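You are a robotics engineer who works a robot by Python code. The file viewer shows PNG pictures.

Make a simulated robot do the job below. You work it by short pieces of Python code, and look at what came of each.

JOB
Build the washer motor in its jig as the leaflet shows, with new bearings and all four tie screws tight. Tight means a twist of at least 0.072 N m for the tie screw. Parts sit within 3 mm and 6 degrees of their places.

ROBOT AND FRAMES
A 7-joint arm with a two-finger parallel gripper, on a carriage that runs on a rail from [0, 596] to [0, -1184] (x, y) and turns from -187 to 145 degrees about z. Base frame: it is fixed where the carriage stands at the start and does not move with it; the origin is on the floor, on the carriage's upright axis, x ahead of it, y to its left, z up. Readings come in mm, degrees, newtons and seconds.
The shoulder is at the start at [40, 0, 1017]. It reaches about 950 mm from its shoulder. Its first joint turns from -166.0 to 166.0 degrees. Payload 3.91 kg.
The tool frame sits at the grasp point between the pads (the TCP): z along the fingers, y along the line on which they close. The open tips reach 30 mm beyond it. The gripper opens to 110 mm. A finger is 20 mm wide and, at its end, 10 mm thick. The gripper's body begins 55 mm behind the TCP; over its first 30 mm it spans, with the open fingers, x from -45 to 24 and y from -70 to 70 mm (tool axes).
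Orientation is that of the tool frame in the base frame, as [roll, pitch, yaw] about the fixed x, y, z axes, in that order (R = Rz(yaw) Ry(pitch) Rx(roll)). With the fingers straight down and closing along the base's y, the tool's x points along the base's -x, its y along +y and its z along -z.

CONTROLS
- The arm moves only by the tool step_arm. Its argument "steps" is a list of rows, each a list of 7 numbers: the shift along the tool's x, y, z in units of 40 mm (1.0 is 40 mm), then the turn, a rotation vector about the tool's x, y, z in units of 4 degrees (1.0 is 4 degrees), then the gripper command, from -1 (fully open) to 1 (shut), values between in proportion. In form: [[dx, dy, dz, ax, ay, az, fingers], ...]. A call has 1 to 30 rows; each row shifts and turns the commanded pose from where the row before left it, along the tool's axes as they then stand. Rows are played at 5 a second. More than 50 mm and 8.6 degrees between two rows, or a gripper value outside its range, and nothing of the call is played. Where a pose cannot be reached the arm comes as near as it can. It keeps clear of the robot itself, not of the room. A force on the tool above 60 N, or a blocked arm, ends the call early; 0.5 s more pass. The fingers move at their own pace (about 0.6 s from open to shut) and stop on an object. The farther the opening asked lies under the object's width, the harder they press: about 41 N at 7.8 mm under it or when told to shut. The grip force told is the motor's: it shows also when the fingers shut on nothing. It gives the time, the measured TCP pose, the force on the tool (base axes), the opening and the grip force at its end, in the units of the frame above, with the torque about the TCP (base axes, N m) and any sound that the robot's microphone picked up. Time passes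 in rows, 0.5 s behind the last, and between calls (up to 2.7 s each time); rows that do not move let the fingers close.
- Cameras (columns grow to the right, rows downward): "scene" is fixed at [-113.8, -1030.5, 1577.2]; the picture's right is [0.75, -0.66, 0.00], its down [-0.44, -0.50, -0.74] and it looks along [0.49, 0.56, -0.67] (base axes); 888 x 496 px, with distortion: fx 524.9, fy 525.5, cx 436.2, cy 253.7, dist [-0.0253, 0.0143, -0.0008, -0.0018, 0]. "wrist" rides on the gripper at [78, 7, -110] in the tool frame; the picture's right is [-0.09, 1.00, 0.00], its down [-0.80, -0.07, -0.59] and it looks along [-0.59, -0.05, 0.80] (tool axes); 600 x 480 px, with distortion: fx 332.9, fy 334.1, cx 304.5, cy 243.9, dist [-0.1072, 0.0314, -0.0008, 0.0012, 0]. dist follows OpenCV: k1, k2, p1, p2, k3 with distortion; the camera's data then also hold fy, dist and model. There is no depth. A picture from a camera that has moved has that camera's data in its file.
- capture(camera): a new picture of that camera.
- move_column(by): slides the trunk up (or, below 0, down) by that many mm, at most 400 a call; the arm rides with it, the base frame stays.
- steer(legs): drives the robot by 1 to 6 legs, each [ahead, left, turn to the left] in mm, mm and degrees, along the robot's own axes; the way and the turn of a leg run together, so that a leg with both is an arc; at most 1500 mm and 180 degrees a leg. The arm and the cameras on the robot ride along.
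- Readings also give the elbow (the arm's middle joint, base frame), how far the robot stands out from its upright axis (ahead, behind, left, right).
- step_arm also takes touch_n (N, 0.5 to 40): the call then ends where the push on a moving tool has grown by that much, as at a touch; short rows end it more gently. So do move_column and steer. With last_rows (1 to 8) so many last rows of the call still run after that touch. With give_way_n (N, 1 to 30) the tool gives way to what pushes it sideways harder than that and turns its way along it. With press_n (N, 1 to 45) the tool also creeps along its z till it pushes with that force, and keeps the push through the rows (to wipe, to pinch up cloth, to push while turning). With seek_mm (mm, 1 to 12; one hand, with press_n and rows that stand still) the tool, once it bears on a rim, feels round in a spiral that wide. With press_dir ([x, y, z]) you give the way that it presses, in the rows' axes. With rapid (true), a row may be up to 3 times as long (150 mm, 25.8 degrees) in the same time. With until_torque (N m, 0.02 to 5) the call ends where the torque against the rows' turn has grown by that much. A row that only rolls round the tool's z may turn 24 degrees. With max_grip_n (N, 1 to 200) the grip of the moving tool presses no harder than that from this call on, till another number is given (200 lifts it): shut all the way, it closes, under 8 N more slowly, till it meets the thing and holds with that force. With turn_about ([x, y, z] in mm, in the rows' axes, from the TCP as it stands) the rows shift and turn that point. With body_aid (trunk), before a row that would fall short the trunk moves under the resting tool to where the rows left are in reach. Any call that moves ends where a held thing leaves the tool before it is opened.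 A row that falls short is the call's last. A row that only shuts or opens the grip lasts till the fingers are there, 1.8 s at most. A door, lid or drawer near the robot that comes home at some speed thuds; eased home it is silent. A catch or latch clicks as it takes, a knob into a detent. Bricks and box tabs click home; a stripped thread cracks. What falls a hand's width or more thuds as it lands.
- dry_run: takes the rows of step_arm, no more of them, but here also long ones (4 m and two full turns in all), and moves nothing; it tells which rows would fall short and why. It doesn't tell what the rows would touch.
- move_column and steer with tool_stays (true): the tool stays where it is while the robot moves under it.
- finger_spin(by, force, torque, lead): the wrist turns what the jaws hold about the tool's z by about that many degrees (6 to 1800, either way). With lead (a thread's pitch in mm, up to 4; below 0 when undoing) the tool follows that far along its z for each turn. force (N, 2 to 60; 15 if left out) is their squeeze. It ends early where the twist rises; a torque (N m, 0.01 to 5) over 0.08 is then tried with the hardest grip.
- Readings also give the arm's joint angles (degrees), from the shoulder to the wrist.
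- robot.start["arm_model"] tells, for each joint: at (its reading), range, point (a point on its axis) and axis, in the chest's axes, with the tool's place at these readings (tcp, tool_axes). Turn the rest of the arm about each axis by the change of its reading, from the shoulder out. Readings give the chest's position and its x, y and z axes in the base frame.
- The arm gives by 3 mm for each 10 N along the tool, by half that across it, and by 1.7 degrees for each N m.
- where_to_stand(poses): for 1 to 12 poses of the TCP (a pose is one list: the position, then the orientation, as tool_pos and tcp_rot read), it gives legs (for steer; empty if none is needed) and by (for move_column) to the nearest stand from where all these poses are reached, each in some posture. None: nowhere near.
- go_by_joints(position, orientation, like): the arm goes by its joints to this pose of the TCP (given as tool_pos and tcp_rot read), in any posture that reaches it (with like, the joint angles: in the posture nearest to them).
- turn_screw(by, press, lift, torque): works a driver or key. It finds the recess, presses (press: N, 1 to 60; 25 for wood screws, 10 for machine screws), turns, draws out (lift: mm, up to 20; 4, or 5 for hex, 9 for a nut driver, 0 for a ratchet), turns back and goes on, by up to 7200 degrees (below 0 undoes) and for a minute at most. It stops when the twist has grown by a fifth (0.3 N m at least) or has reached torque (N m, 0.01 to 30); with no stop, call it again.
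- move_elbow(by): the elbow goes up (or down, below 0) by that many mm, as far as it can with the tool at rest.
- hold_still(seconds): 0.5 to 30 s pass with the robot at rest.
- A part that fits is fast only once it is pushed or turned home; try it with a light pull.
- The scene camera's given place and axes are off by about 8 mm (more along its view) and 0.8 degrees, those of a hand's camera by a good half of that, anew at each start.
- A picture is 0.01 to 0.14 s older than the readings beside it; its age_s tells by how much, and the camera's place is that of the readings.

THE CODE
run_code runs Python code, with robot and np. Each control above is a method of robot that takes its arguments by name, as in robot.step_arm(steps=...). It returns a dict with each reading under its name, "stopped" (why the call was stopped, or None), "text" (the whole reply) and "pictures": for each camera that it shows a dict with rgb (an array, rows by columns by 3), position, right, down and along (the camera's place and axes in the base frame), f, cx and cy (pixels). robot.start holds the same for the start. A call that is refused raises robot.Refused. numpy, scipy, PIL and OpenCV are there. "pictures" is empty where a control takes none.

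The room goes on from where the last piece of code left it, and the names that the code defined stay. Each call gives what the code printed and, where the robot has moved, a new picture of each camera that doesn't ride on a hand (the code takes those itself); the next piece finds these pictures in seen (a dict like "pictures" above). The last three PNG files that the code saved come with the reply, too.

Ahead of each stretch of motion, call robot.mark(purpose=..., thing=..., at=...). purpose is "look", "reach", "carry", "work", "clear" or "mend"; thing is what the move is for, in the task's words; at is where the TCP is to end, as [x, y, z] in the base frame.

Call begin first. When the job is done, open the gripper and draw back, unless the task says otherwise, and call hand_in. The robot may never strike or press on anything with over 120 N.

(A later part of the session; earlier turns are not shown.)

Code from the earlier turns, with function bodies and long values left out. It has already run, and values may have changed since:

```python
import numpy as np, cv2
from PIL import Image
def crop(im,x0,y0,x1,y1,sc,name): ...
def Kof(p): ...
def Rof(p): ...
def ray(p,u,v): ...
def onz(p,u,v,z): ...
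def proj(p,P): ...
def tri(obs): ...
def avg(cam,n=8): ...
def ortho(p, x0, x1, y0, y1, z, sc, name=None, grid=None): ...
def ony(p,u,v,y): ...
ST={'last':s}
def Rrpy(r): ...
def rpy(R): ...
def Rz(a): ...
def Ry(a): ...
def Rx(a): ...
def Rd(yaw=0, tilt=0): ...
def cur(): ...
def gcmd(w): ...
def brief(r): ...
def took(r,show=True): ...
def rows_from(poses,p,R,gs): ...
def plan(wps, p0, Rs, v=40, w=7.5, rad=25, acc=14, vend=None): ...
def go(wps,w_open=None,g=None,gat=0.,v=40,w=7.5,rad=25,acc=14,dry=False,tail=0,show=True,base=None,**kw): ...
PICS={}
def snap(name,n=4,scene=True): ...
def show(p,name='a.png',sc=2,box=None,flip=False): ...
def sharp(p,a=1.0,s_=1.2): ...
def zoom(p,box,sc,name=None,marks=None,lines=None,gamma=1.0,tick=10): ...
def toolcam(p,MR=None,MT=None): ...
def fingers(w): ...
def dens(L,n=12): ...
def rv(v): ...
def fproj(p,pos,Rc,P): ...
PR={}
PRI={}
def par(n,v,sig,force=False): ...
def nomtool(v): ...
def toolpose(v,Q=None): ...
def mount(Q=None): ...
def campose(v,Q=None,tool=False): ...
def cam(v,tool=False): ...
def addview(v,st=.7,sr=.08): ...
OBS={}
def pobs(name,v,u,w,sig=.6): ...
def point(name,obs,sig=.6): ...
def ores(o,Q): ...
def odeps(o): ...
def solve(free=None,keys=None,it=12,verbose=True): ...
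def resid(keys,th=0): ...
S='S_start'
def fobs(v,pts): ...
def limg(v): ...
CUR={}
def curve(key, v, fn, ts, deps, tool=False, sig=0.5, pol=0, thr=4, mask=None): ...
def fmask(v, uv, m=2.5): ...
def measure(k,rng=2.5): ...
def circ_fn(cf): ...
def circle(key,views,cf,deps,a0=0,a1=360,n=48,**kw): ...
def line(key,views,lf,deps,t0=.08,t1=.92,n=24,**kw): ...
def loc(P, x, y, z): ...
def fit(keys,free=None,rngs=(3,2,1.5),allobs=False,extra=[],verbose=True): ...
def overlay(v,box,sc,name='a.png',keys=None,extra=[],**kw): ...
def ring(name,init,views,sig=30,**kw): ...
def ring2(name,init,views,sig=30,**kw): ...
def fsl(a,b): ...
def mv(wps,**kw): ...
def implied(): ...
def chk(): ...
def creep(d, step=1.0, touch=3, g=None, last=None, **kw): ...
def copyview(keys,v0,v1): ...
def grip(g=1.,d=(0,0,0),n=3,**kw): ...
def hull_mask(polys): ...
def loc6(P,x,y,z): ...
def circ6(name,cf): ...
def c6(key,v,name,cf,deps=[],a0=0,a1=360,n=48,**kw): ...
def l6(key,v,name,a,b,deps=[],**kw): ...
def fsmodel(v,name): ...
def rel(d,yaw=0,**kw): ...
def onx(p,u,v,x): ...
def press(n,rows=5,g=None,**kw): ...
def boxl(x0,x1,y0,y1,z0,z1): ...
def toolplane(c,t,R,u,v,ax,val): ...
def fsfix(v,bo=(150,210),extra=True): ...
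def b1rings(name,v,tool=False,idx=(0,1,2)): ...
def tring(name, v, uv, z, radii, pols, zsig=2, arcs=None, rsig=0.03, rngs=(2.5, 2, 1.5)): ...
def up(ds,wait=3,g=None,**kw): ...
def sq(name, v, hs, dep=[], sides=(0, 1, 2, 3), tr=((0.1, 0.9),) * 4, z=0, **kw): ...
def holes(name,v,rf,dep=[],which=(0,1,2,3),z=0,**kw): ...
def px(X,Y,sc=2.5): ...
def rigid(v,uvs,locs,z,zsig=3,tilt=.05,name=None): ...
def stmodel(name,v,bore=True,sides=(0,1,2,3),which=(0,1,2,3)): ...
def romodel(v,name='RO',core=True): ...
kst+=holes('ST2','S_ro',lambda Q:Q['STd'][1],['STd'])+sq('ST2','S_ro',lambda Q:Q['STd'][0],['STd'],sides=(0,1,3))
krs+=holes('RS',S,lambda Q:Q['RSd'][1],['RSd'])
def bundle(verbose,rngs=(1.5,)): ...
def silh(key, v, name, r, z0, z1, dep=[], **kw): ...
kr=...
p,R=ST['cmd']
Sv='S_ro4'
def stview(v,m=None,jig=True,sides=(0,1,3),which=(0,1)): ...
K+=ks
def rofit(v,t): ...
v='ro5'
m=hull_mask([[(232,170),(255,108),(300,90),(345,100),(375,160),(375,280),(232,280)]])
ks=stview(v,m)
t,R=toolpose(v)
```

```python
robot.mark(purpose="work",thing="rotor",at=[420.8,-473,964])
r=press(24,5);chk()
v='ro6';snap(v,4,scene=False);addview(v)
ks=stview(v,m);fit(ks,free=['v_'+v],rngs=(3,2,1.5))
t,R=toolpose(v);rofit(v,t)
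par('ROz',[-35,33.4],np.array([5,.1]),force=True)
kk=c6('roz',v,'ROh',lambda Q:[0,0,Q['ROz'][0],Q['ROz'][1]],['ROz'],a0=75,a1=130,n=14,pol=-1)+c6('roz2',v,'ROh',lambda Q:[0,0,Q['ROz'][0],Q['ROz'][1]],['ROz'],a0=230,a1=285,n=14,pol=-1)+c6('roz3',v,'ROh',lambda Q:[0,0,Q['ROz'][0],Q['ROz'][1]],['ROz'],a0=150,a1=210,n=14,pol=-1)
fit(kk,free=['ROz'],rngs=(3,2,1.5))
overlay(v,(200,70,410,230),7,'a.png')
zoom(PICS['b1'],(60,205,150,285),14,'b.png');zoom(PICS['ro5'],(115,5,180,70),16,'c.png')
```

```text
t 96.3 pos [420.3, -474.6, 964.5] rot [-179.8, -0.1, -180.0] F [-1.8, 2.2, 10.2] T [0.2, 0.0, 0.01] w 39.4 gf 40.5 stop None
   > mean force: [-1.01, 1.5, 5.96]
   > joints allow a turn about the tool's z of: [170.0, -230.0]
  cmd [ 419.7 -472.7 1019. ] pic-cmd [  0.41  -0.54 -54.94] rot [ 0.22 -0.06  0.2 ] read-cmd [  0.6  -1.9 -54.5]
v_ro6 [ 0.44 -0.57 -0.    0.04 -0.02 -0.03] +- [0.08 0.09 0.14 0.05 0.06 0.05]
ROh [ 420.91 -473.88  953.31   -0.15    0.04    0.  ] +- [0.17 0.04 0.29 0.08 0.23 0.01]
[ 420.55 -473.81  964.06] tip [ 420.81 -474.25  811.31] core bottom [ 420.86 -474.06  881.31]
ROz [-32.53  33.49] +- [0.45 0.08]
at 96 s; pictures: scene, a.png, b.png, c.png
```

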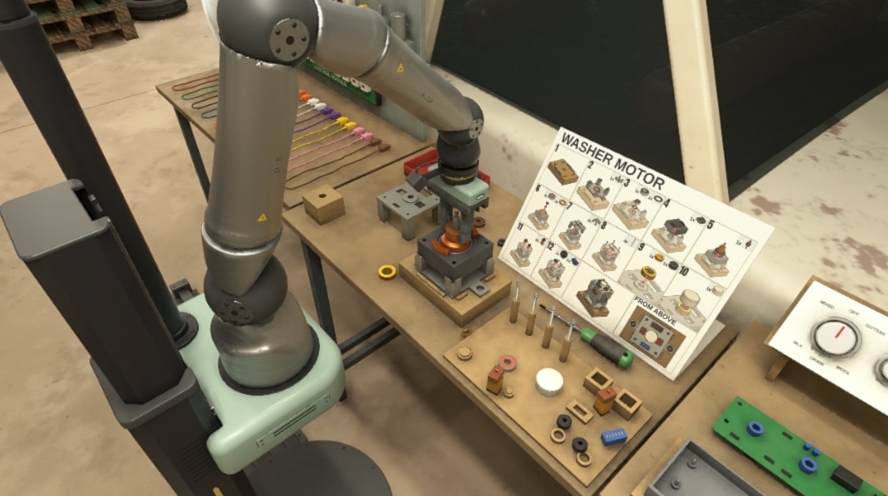

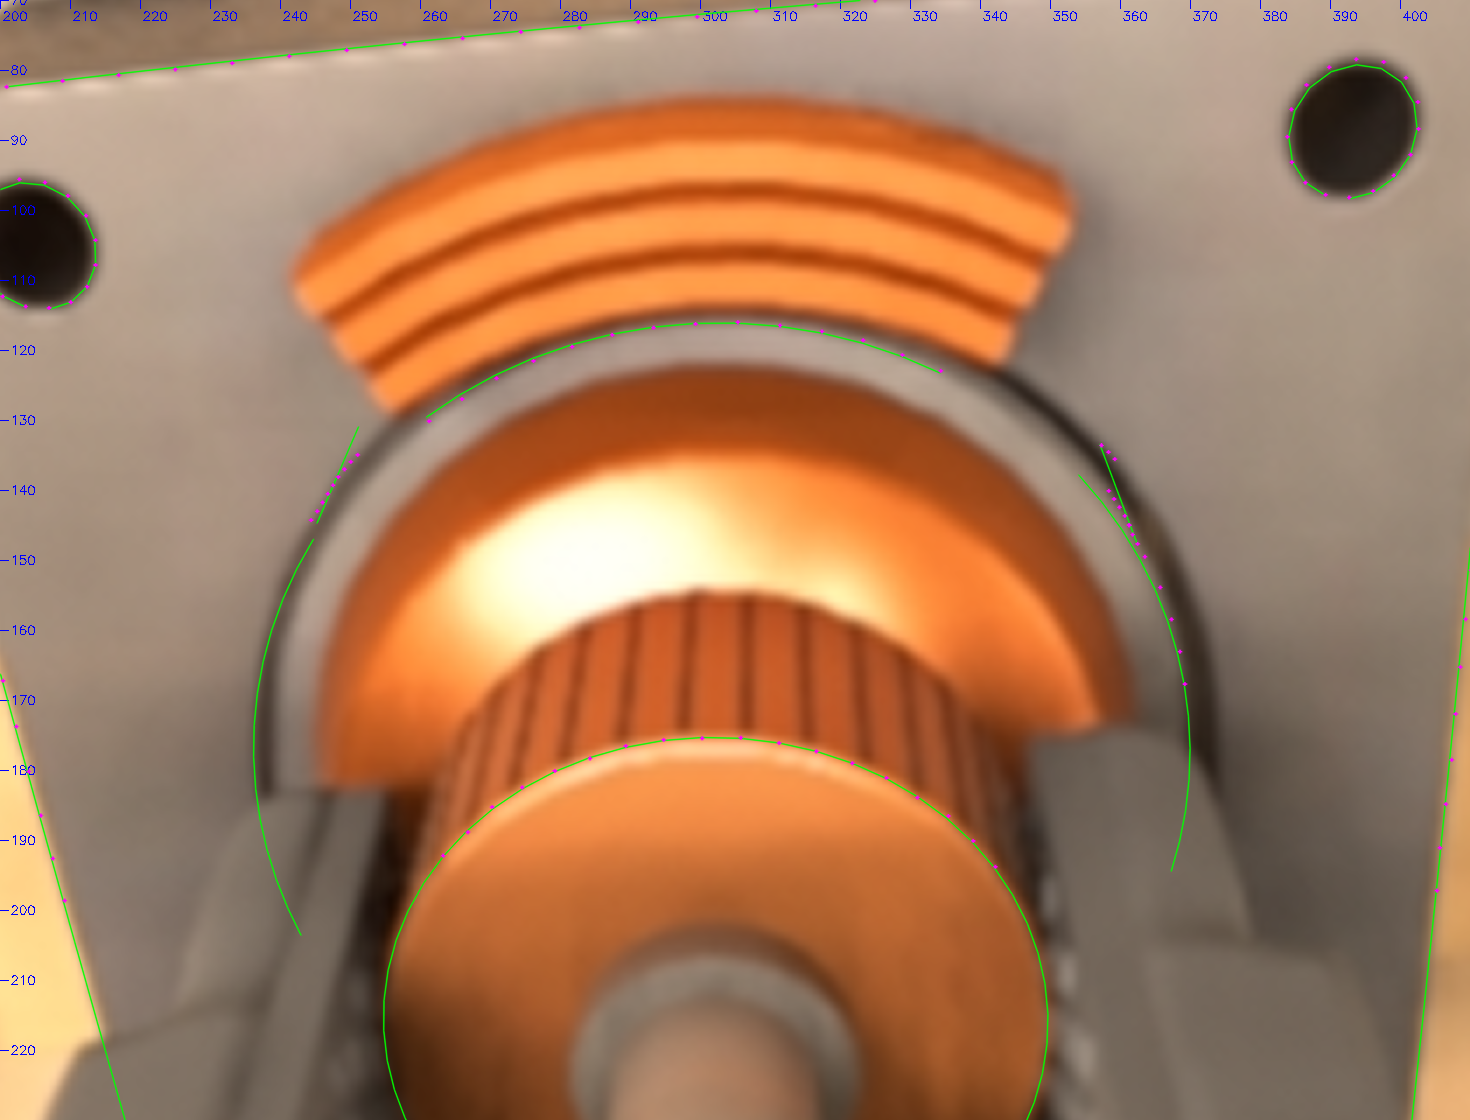

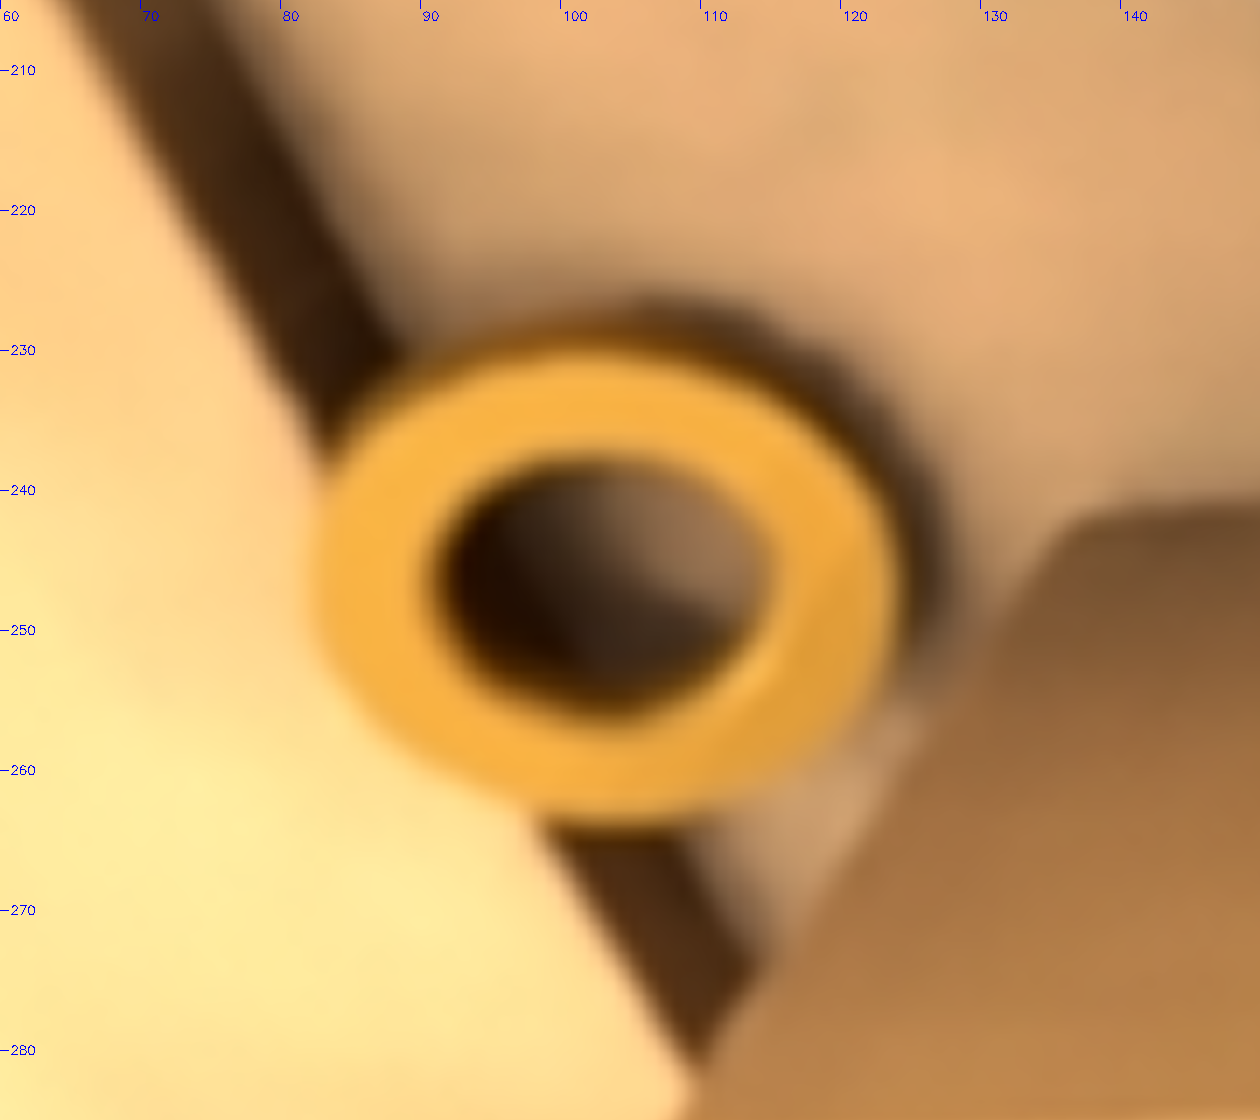

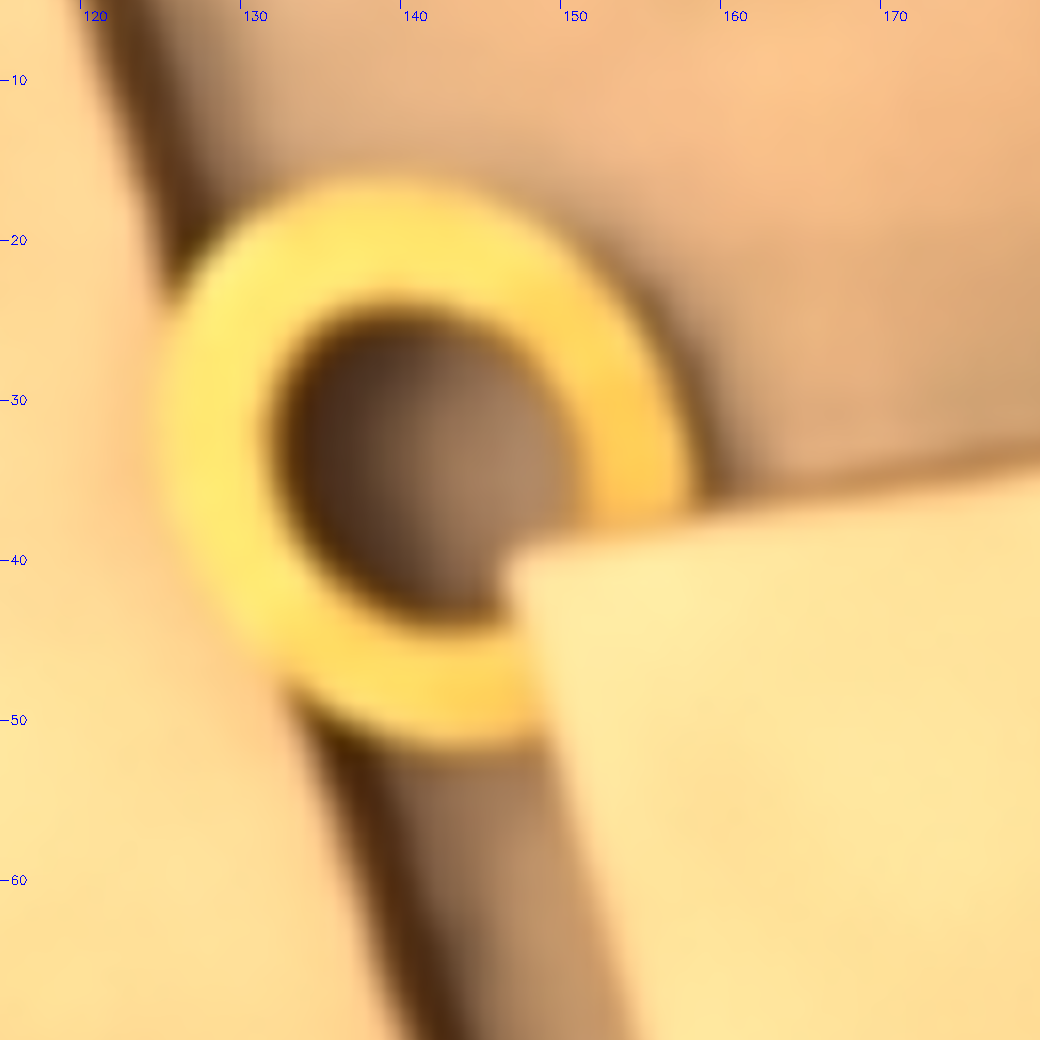

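```python
for k in list(OBS):
    if k[0].startswith(('SP','B2')): del OBS[k]
par('SPT',[350.3,-583,806.5,-17,0,0],np.array([5,5,5,10,10,.01]),force=True);par('SPd',[11.3,6.8,3],2,force=True)
def jigmask(v):
    J=PR['JIG'];P=np.array([loc(J,a*J[4],b*J[5],z) for a in(-1,1) for b in(-1,1) for z in(0,-40)])
    P=np.concatenate([np.linspace(P[i],P[j],12) for i in range(8) for j in range(i)])
    pos,R=campose(v);ok=((P-pos)@R)[:,2]>30
    c=((P-pos)@R);ok&=np.hypot(c[:,0],c[:,1])/c[:,2]<1.25
    return hull_mask([cv2.convexHull(fproj(PICS[v],pos,R,P[ok]).astype(np.float32))[:,0]])
vs=['jig','fs4','fs5','ww4','st4','st5','ro3','ro4','ro5','b1']
ksp=[]
for vv in vs:
    mm=jigmask(vv)
    ksp+=c6('spo',vv,'SPT',lambda Q:[0,0,0,Q['SPd'][0]],['SPd'],mask=mm,pol=-1,n=36)+c6('spi',vv,'SPT',lambda Q:[0,0,0,Q['SPd'][1]],['SPd'],mask=mm,pol=1,n=30)
fit(ksp,free=['SPT','SPd'],rngs=(3,2,1.5,1.5))
# board edge
par('BRD',[-590,805.4,275,0],np.array([5,3,8,1]),force=True)
kb=[]
for vv,(a,b) in {'jig':((310,335),(372,430)),'ww':((280,335),None),'b1b':((280,335),None),'ro3':((315,335),(385,450)),'ww4':((320,335),None)}.items():
    for j,sg in enumerate((a,b)):
        if sg: kb+=line('brd%d'%j,[vv],lambda Q,sg=sg:([sg[0],Q['BRD'][0]+np.radians(Q['BRD'][3])*(sg[0]-350),Q['BRD'][1]],[sg[1],Q['BRD'][0]+np.radians(Q['BRD'][3])*(sg[1]-350),Q['BRD'][1]]),['BRD'],t0=0,t1=1,n=14)
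addview('b1b')
fit([k for k in kb if k[1]!='b1b'],free=['BRD'],rngs=(4,2,1.5))
ims=[overlay(vv,(*(proj(cam(vv),PR['SPT'][:3])[0]-40),*(proj(cam(vv),PR['SPT'][:3])[0]+40)),6,None,keys=ksp+kb)[:470,:470] for vv in['jig','fs5','ww4','ro3','ro5','b1']]
Image.fromarray(np.vstack([np.hstack(ims[:3]),np.hstack(ims[3:])])).save('a.png')
overlay('ww',(100,80,260,240),6,'b.png',keys=kb)
zoom(PICS[S],(445,315,490,350),25,'c.png',lines=[proj(cam(S),circ6('SPT',lambda Q:[0,0,0,PR['SPd'][0]])(PR,np.linspace(0,6.3,30)))])
```

```text
SPT [ 349.82 -584.26  807.23  -33.04    1.73   -0.  ] +- [0.05 0.12 0.2  2.14 1.65 0.01]
SPd [11.06  6.64  3.  ] +- [0.04 0.04 2.  ]
BRD [-590.06  805.85  275.     -0.55] +- [0.31 0.6  8.   0.09]
at 96 s; pictures: a.png, b.png, c.png
```

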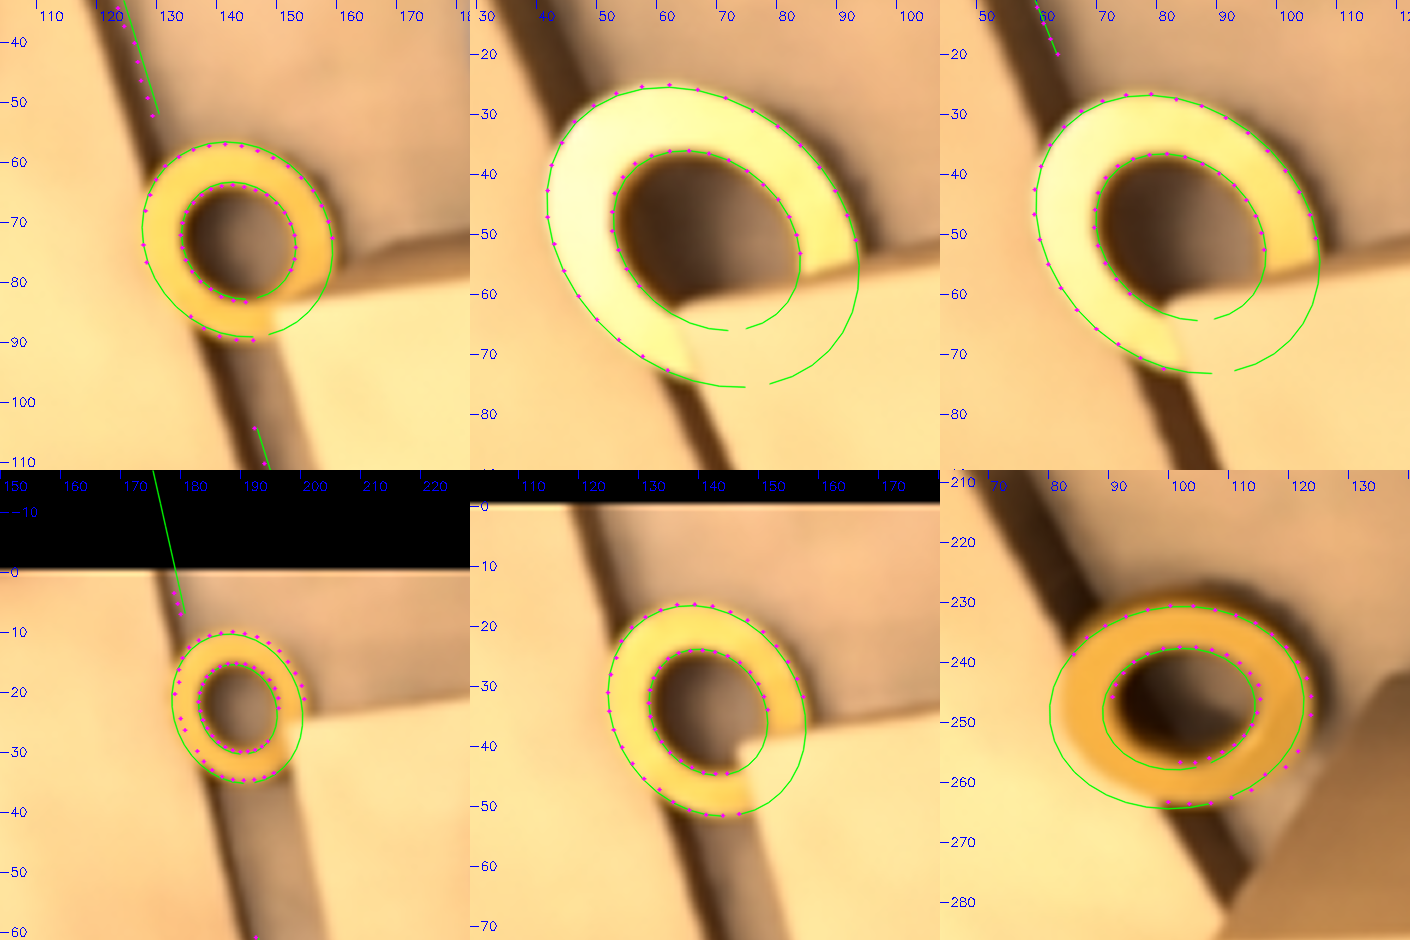

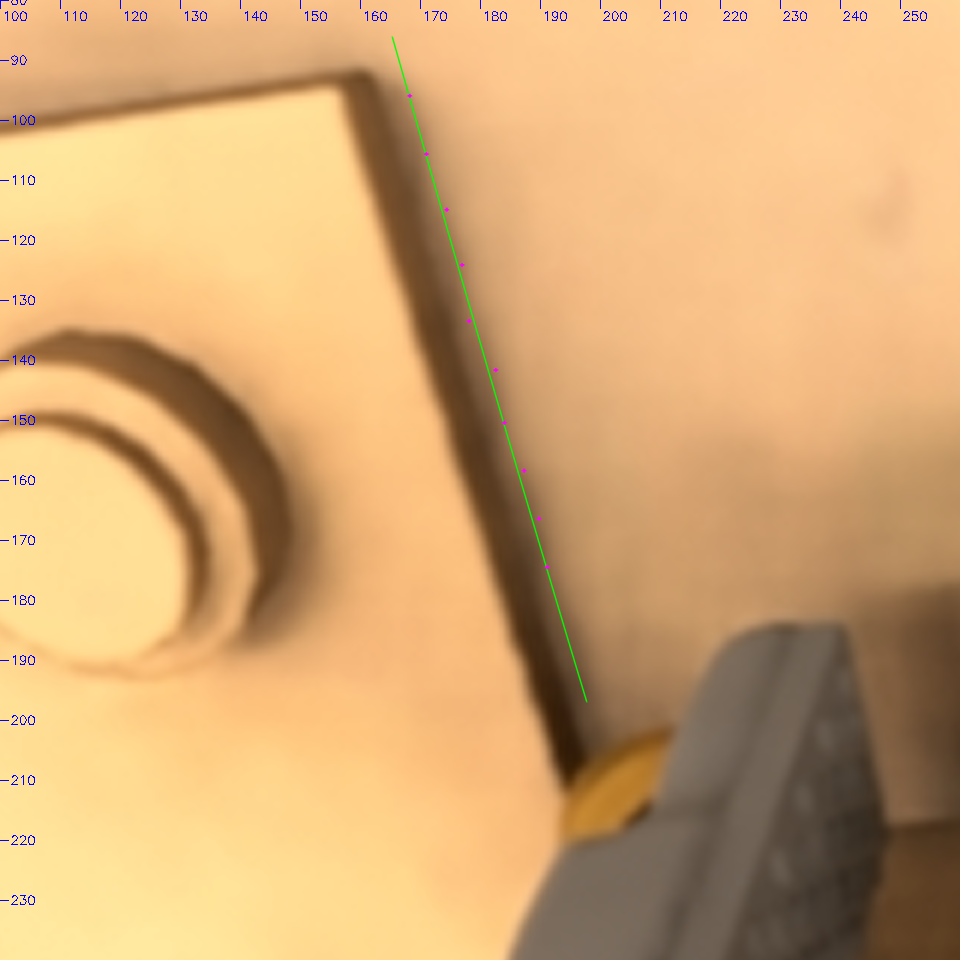

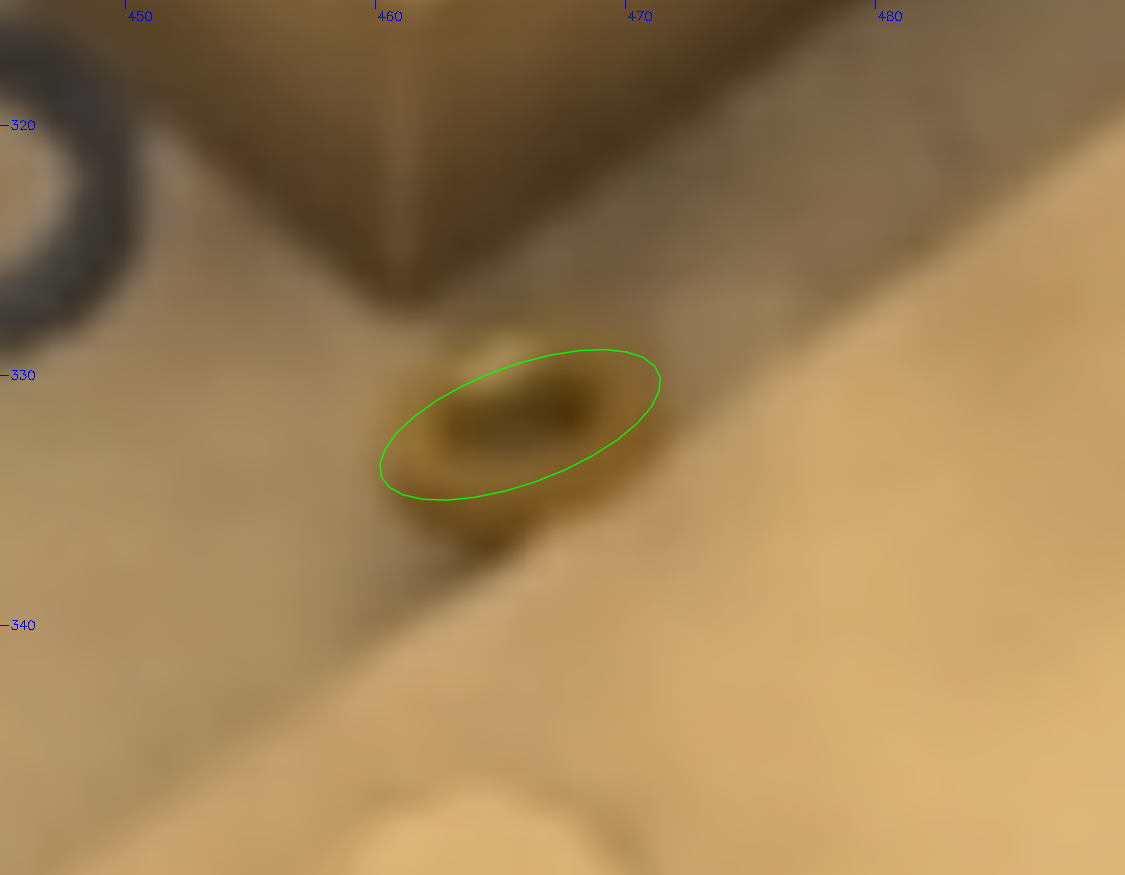

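```python
PR['BRD'][:]=[-595,805.4,275,0];PRI['BRD']=(PR['BRD'].copy(),PRI['BRD'][1])
for k in kb: CUR[k]['pol']=0
fit([k for k in kb if k[1]!='b1b'],free=['BRD'],rngs=(2.5,1.5,1.5))
robot.mark(purpose="clear",thing="rotor",at=[420.6,-473.6,1035])
r=up([6.5],wait=0);r=up([1],wait=1,g=gcmd(52));t,R=chk()
ST['cmd']=(np.array([420.6,-473.6,t[2]]),Rd(0.1))
robot.mark(purpose="reach",thing="brass spacer",at=[349.8,-582,831.5])
wp=[([420.6,-473.6,1035],Rd(12)),([349.8,-600,1010],Rd(72)),([349.8,-583,885],Rd(90))]
mv(wp,rad=[25,55],v=40,acc=10,dry=True)
r=mv(wp,rad=[25,55],v=40,w=8.2,acc=10,w_open=36,gat=1.3);chk();print(r['joint angles'])
v='sp';snap(v,6);addview(v)
show(PICS[v],'a.png',2.5,(0,0,600,330))
```

```text
BRD [-593.79  807.27  275.      0.17] +- [0.29 0.55 8.   0.09]
t 96.8 pos [420.2, -474.7, 964.5] rot [-179.8, -0.1, -180.0] F [1.6, 2.2, -6.3] T [0.17, -0.14, 0.01] w 39.4 gf 41.2 stop None
   > joints allow a turn about the tool's z of: [170.0, -230.0]
t 97.7 pos [419.9, -475.2, 962.2] rot [-179.8, -0.1, -180.0] F [-0.1, 0.5, -0.3] T [-0.03, -0.02, -0.03] w 51.4 gf 0.0 stop None
   > joints allow a turn about the tool's z of: [170.0, -230.0]
  cmd [ 419.7 -472.7 1019. ] pic-cmd [ -0.42  -0.22 -55.99] rot [ 0.2  -0.1   0.16] read-cmd [  0.2  -2.5 -56.8]
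17 every row is in reach
t 101.4 pos [348.2, -584.6, 887.7] rot [179.8, -0.5, -90.1] F [0.7, -0.1, 0.5] T [0.01, -0.03, 0.03] w 35.4 gf 0.1 stop None
   > joints allow a turn about the tool's z of: [350.0, -120.0]
  cmd [ 349.8 -583.   885. ] pic-cmd [-0.85  0.    2.09] rot [-0.42  0.34  0.07] read-cmd [-1.6 -1.6  2.7]
[56.5, 16.1, 32.9, 135.1, -17.2, 32.6, -99.6]
at 101 s; pictures: scene, a.png
```

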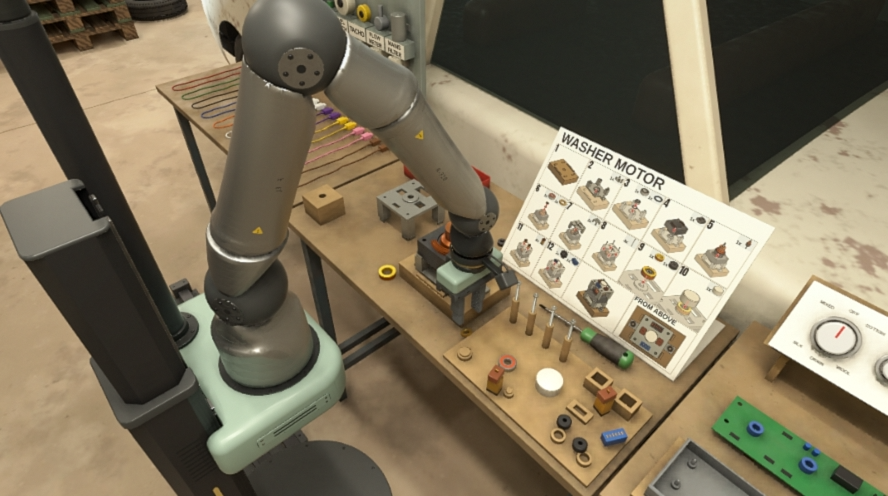

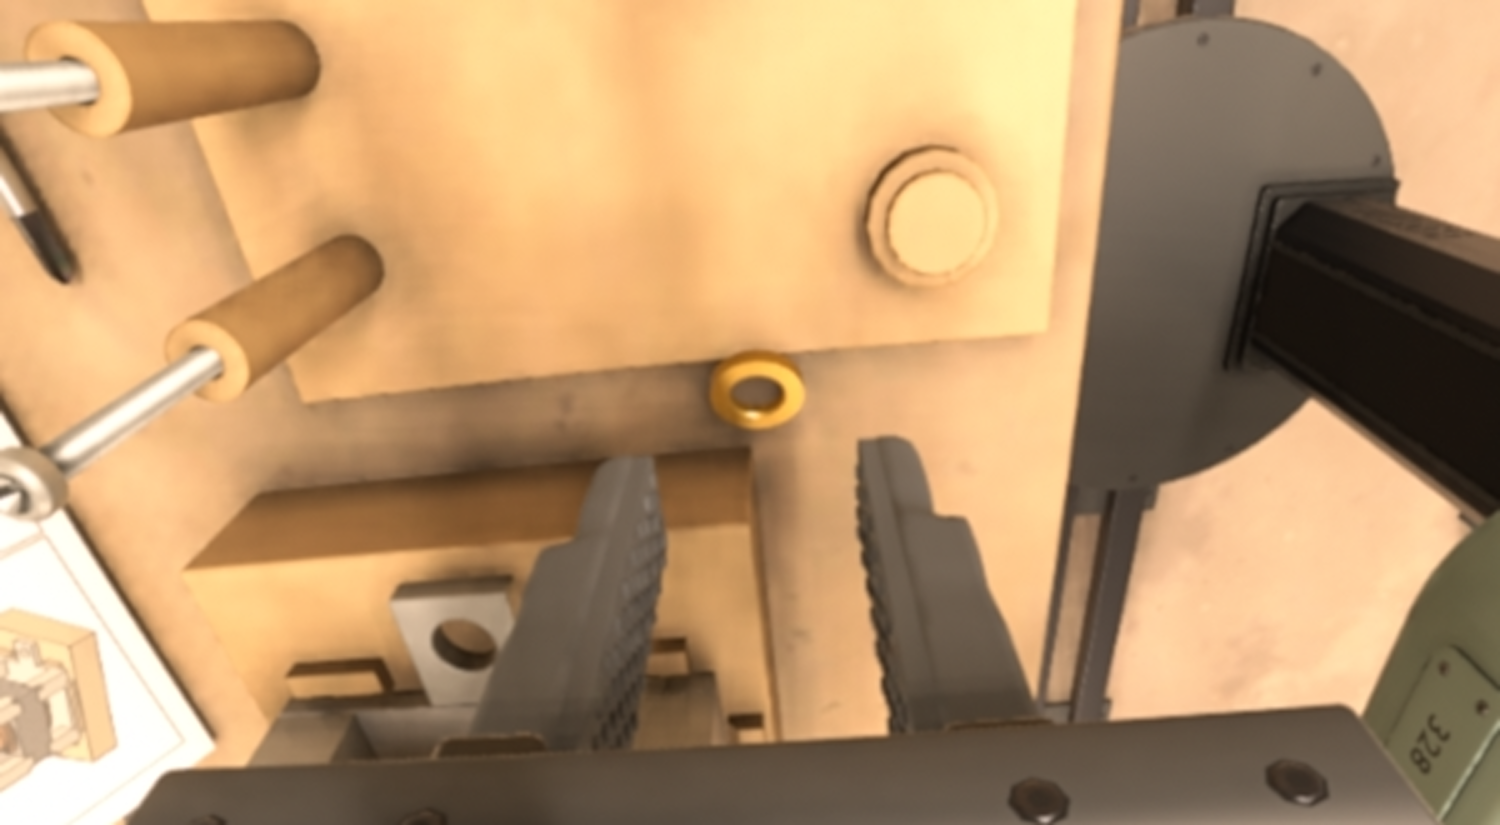

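```python
v='sp'
ks=copyview([k for k in K if k[0] in('jige0','jige3')],'jig',v)+copyview([('f2e0','ww4')],'ww4',v)
CUR[('jige0',v)]['ts']=np.linspace(.02,.35,14)
kb=[k for k in kb if k[1]!='b1b']+line('brd2',[v],lambda Q:([285,Q['BRD'][0]+np.radians(Q['BRD'][3])*(285-350),Q['BRD'][1]],[455,Q['BRD'][0]+np.radians(Q['BRD'][3])*(455-350),Q['BRD'][1]]),['BRD'],t0=0,t1=1,n=30,mask=hull_mask([[(283,138),(323,138),(323,170),(283,170)]]))
X,e=tri([(cam(v),*px(936,222)),(cam('ww'),*px(277,425)),(cam('jig'),*px(160,50))]);print(X,e)
kp=ring('PEG',[*X,10.3],[v,'ww','jig'])
PR['SPT'][3]=-20;PRI['SPT']=(PR['SPT'].copy(),PRI['SPT'][1])
ksp=[k for k in ksp if k[1]!='b1']+c6('spo',v,'SPT',lambda Q:[0,0,0,Q['SPd'][0]],['SPd'],n=36,a0=-10,a1=190)+c6('spi',v,'SPT',lambda Q:[0,0,0,Q['SPd'][1]],['SPd'],pol=1,n=30)
fit(ks,free=['v_'+v],rngs=(4,2));fit(kp,free=['PEG'],rngs=(3,2));fit(kb,free=['BRD'],rngs=(2,2));fit(ksp,free=['SPT','SPd'],rngs=(3,2,1.5))
K+=ks+kp+kb+ksp
bundle(['mount','JIG','FS2','ST2','SPT','SPd','BRD','PEG','v_sp'],rngs=(2,1.5))
t,R=toolpose(v);print(t,rpy(R),R.T@(PR['SPT'][:3]-t))
overlay(v,(60,40,440,300),4,'a.png');overlay(v,(275,130,330,180),20,'b.png')
```

```text
[ 309.89 -620.68  820.22] [0.32, 0.54, 0.3]
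v_sp [ 0.16 -1.12 -0.55 -0.01  0.01 -0.04] +- [0.15 0.26 0.37 0.08 0.08 0.07]
PEG [ 310.35 -621.13  819.86    9.47] +- [0.09 0.1  0.18 0.06]
BRD [-593.4   807.97  275.      0.12] +- [0.07 0.15 8.   0.07]
SPT [ 349.78 -583.59  808.52  -24.63    2.68   -0.  ] +- [0.05 0.08 0.14 1.11 1.6  0.01]
SPd [11.02  6.62  3.  ] +- [0.05 0.04 2.  ]
BRD [-593.19  808.04  275.      0.02] +- [0.28 0.39 8.   0.1 ]
FS2 [ 420.08 -472.47  848.21   -0.14] +- [0.42 0.23 0.34 0.08]
JIG [ 419.67 -473.16  839.88   -0.04   67.62   94.5 ] +- [0.43 0.22 0.3  0.07 0.13 0.11]
PEG [ 310.04 -620.88  819.62    9.46] +- [0.46 0.33 0.41 0.06]
SPT [ 349.28 -583.49  808.6   -24.47    1.65    0.  ] +- [0.43 0.28 0.38 1.08 1.55 0.01]
SPd [11.03  6.61  3.  ] +- [0.04 0.04 2.  ]
ST2 [ 420.76 -472.79  918.54    0.     -0.     -0.14] +- [0.43 0.24 0.33 0.03 0.03 0.1 ]
mount [-2.42  1.79  2.43  0.38 -0.5   0.01] +- [0.44 0.2  0.15 0.04 0.06 0.06]
v_sp [-0.02 -0.39 -0.7  -0.01 -0.   -0.  ] +- [0.41 0.5  0.32 0.08 0.08 0.06]
BRD [-593.2   808.06  275.      0.01] +- [0.28 0.39 8.   0.1 ]
FS2 [ 420.09 -472.48  848.2    -0.15] +- [0.42 0.23 0.34 0.08]
JIG [ 419.67 -473.17  839.89   -0.04   67.62   94.5 ] +- [0.43 0.22 0.3  0.07 0.13 0.11]
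PEG [ 310.04 -620.88  819.63    9.46] +- [0.46 0.33 0.41 0.06]
SPT [ 349.28 -583.51  808.59  -24.48    1.67   -0.  ] +- [0.43 0.28 0.38 1.08 1.56 0.01]
SPd [11.03  6.61  3.  ] +- [0.04 0.04 2.  ]
ST2 [ 420.75 -472.78  918.55    0.     -0.     -0.14] +- [0.43 0.24 0.33 0.03 0.03 0.1 ]
mount [-2.42  1.8   2.43  0.38 -0.5   0.02] +- [0.44 0.2  0.15 0.04 0.06 0.06]
v_sp [-0.02 -0.39 -0.73 -0.01 -0.    0.  ] +- [0.41 0.5  0.33 0.08 0.08 0.06]
[ 348.93 -583.39  886.36] [179.66  -0.43 -89.93] [-0.47 -0.8  77.76]
at 101 s; pictures: a.png, b.png
```

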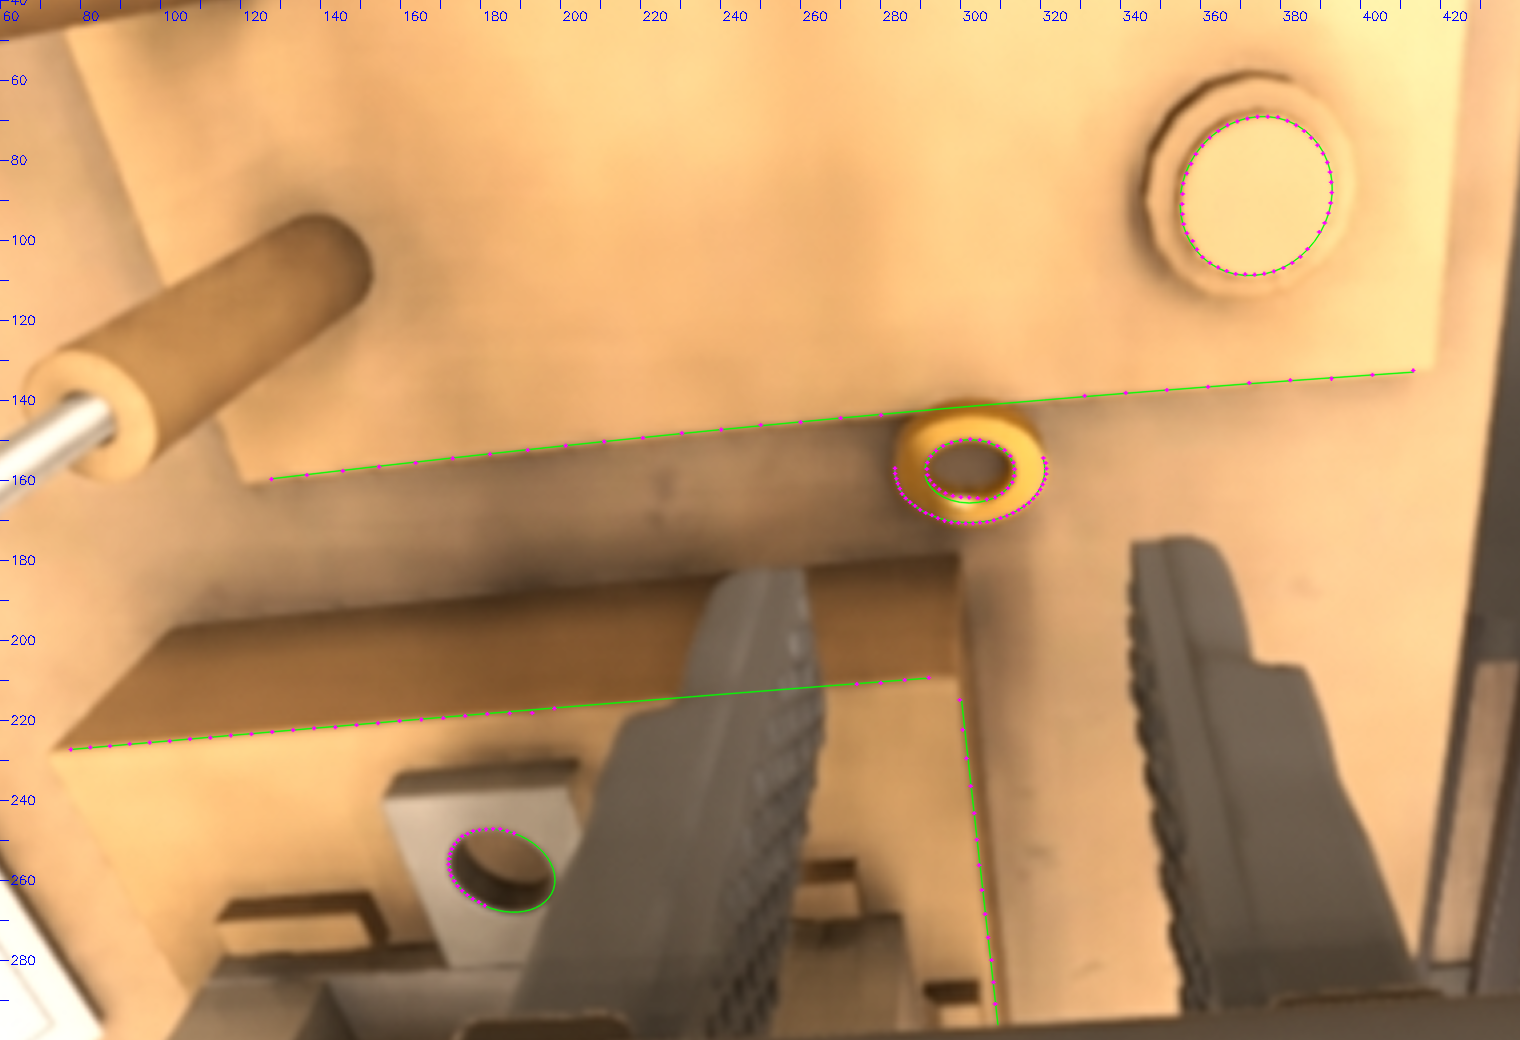

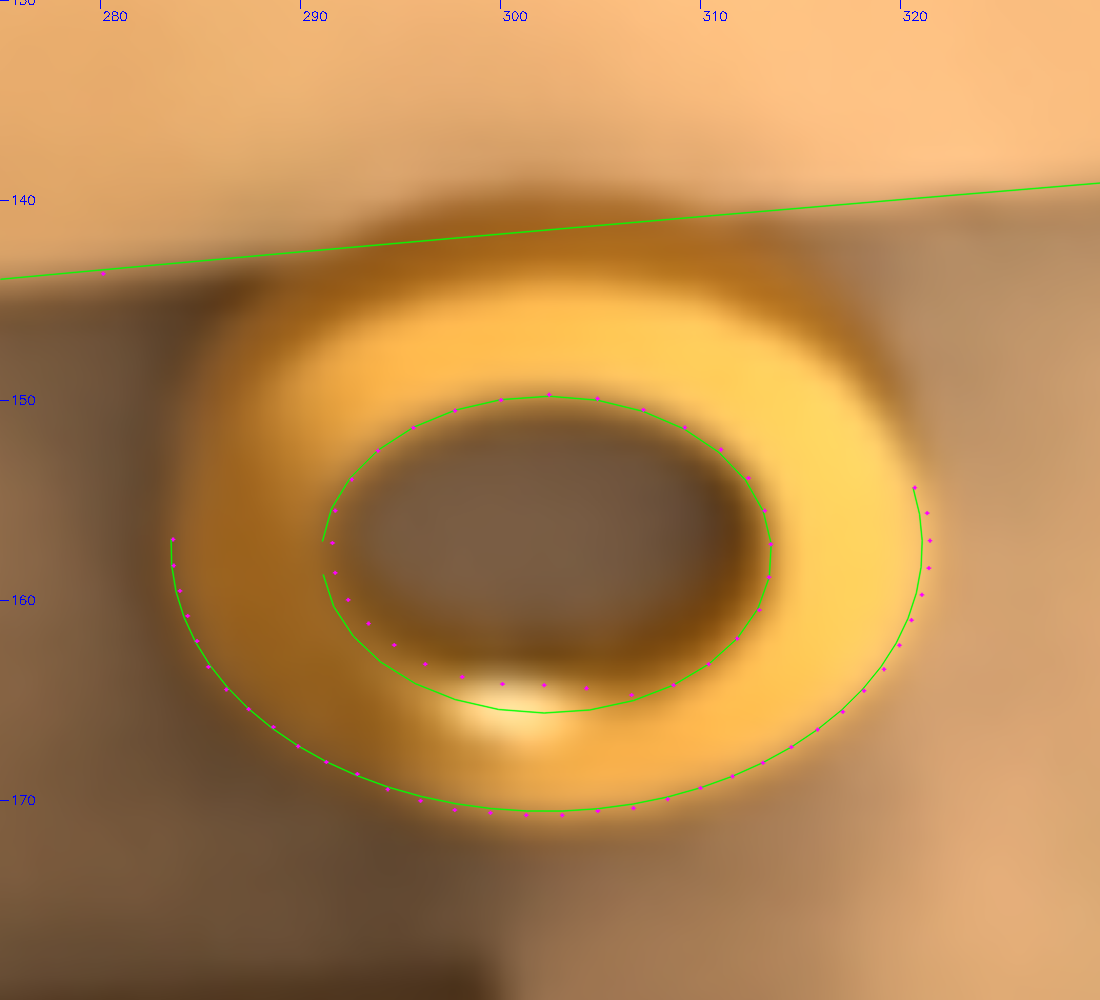

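```python
ST['cmd']=toolpose('sp')
r=mv([([349.3,-580.7,873],Rd(90))],v=14,acc=7);chk()
v='sp2';snap(v,4,scene=False);addview(v)
ks=copyview([k for k in K if k[0] in('jige3','f2e0','brd2','PEG','spo','spi')],'sp',v)
CUR[('brd2',v)]['mask']=hull_mask([[(280,138),(327,138),(327,180),(280,180)]])
fit(ks,free=['v_'+v],rngs=(4,2,1.5));K+=ks
t,R=toolpose(v);print(t,rpy(R),'tips',t+30*R[:,2])
```

```text
t 102.4 pos [348.7, -580.5, 872.7] rot [-180.0, 0.0, -90.2] F [0.1, -0.1, 0.0] T [-0.02, -0.01, -0.03] w 35.4 gf 0.0 stop None
   > joints allow a turn about the tool's z of: [350.0, -120.0]
  cmd [ 349.3 -580.7  873. ] pic-cmd [ 0.14 -0.25 -1.28] rot [-0.13  0.06  0.04] read-cmd [-0.6  0.2 -0.3]
v_sp2 [ 0.06  0.98  0.72  0.   -0.02  0.02] +- [0.11 0.12 0.19 0.08 0.07 0.05]
[ 349.5  -579.96  872.44] [179.96  -0.13 -89.94] tips [ 349.48 -580.03  842.44]
at 102 s; pictures: scene
```

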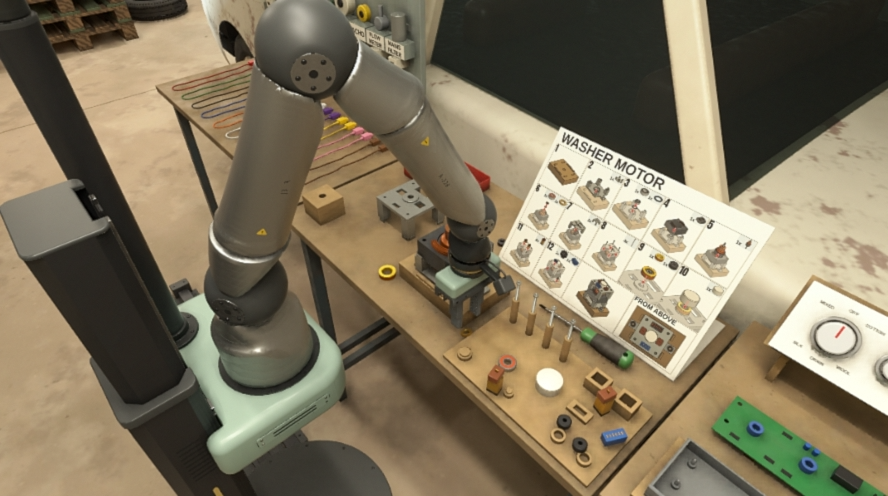

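```python
r=creep([-.1,-.8,-39.5],step=4,touch=4);chk()
v='sp3';snap(v,4,scene=False);addview(v)
ks=copyview([k for k in K if k[0] in('jige3','brd2','PEG')],'sp',v)
CUR[('brd2',v)]['mask']=hull_mask([[(275,150),(332,150),(332,220),(275,220)]])
fit(ks,free=['v_'+v],rngs=(4,2,1.5))
t,R=toolpose(v);print(t,rpy(R),'tips',t+30*R[:,2],R.T@(PR['SPT'][:3]-t))
zoom(PICS[v],(220,140,400,270),7,'a.png',gamma=.7)
```

```text
t 104.7 pos [349.7, -582.2, 833.4] rot [-179.9, -0.1, -90.2] F [0.3, -0.6, -0.7] T [0.0, -0.01, 0.03] w 35.4 gf 0.0 stop None
   > joints allow a turn about the tool's z of: [350.0, -120.0]
  cmd [ 349.2 -581.5  833.5] pic-cmd [-0.73  0.57 -1.52] rot [-0.01 -0.01 -0.04] read-cmd [ 0.5 -0.7 -0.1]
v_sp3 [ 0.69  0.21  0.37 -0.01 -0.04  0.01] +- [0.14 0.15 0.3  0.08 0.07 0.06]
[ 349.15 -580.72  832.35] [-179.95   -0.02  -90.03] tips [ 349.18 -580.73  802.35] [ 2.78 -0.1  23.76]
at 105 s; pictures: scene, a.png
```

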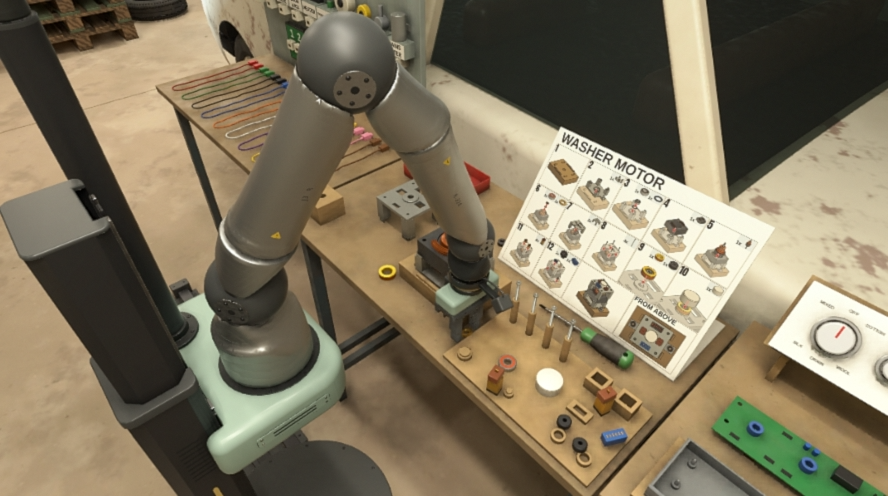

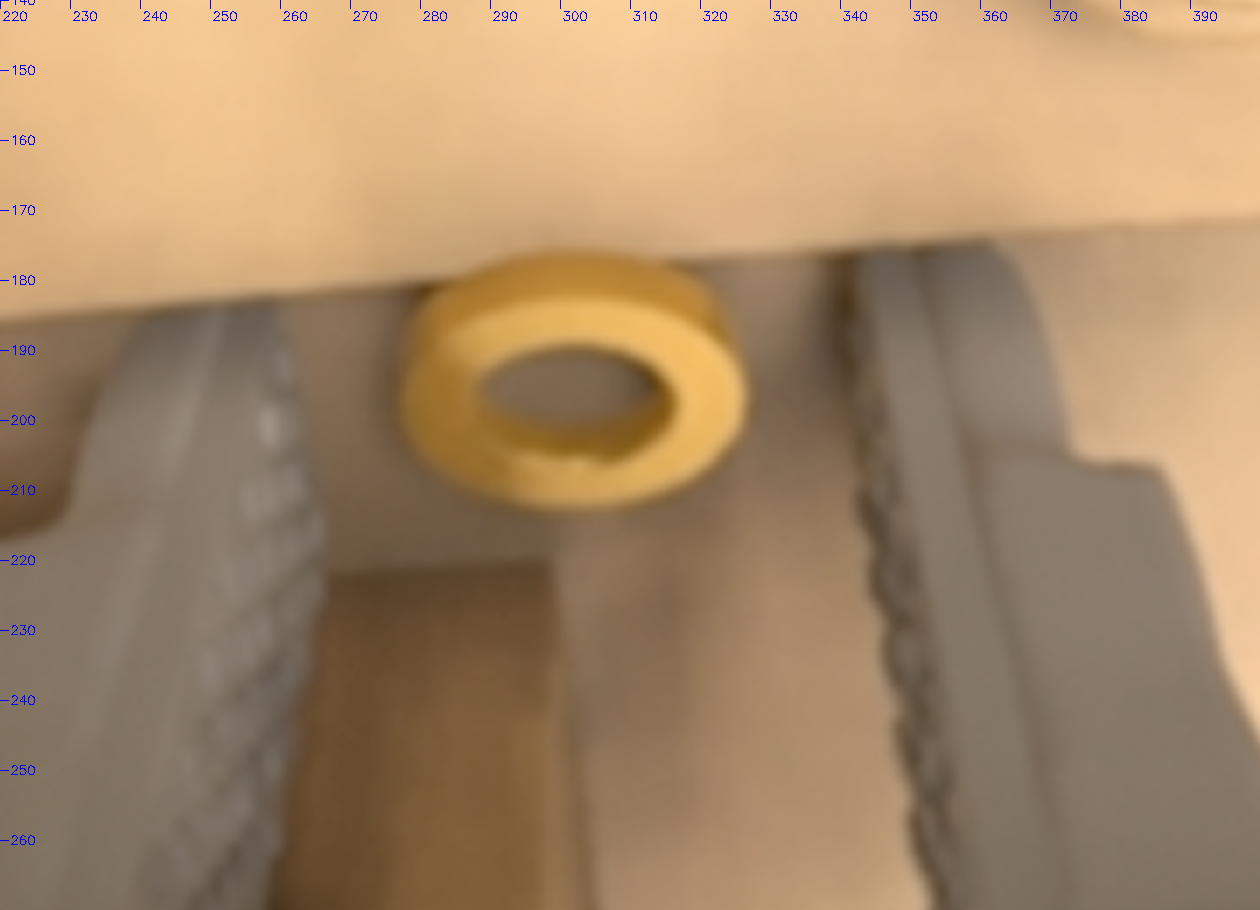

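```python
ST['cmd']=(toolpose('sp3')[0],Rd(90))
r=grip(1.,n=5,max_grip_n=25)
v='sp4';snap(v,4,scene=False)
def spfit(v,init):
    par('SPh',init,np.array([3,3,3,15,15,.01]),force=True)
    ks=c6('spho',v,'SPh',lambda Q:[0,0,0,11.03],tool=True,n=36,a0=110,a1=250,mask='none')+c6('sphi',v,'SPh',lambda Q:[0,0,0,6.61],tool=True,n=20,a0=-90,a1=90,mask='none')+c6('spho2',v,'SPh',lambda Q:[0,0,0,11.03],tool=True,n=16,a0=-50,a1=50,mask='none')
    fit(ks,free=['SPh'],rngs=(2,1.5,1.5));return ks
spfit(v,[2.8,0,23.8,0,24.5,0])
overlay(v,(250,160,360,230),12,'a.png',gamma=.7)
```

```text
t 106.5 pos [349.6, -582.2, 833.6] rot [-179.9, -0.1, -90.2] F [0.2, -0.4, -0.2] T [0.03, 0.01, 0.02] w 20.9 gf 23.0 stop None
   > mean force: [-0.11, 0.06, -0.1]
   > joints allow a turn about the tool's z of: [350.0, -120.0]
SPh [ 2.62  0.21 23.8  -1.54 24.8   0.  ] +- [0.94 0.14 1.69 0.78 0.85 0.01]
at 107 s; pictures: scene, a.png
```

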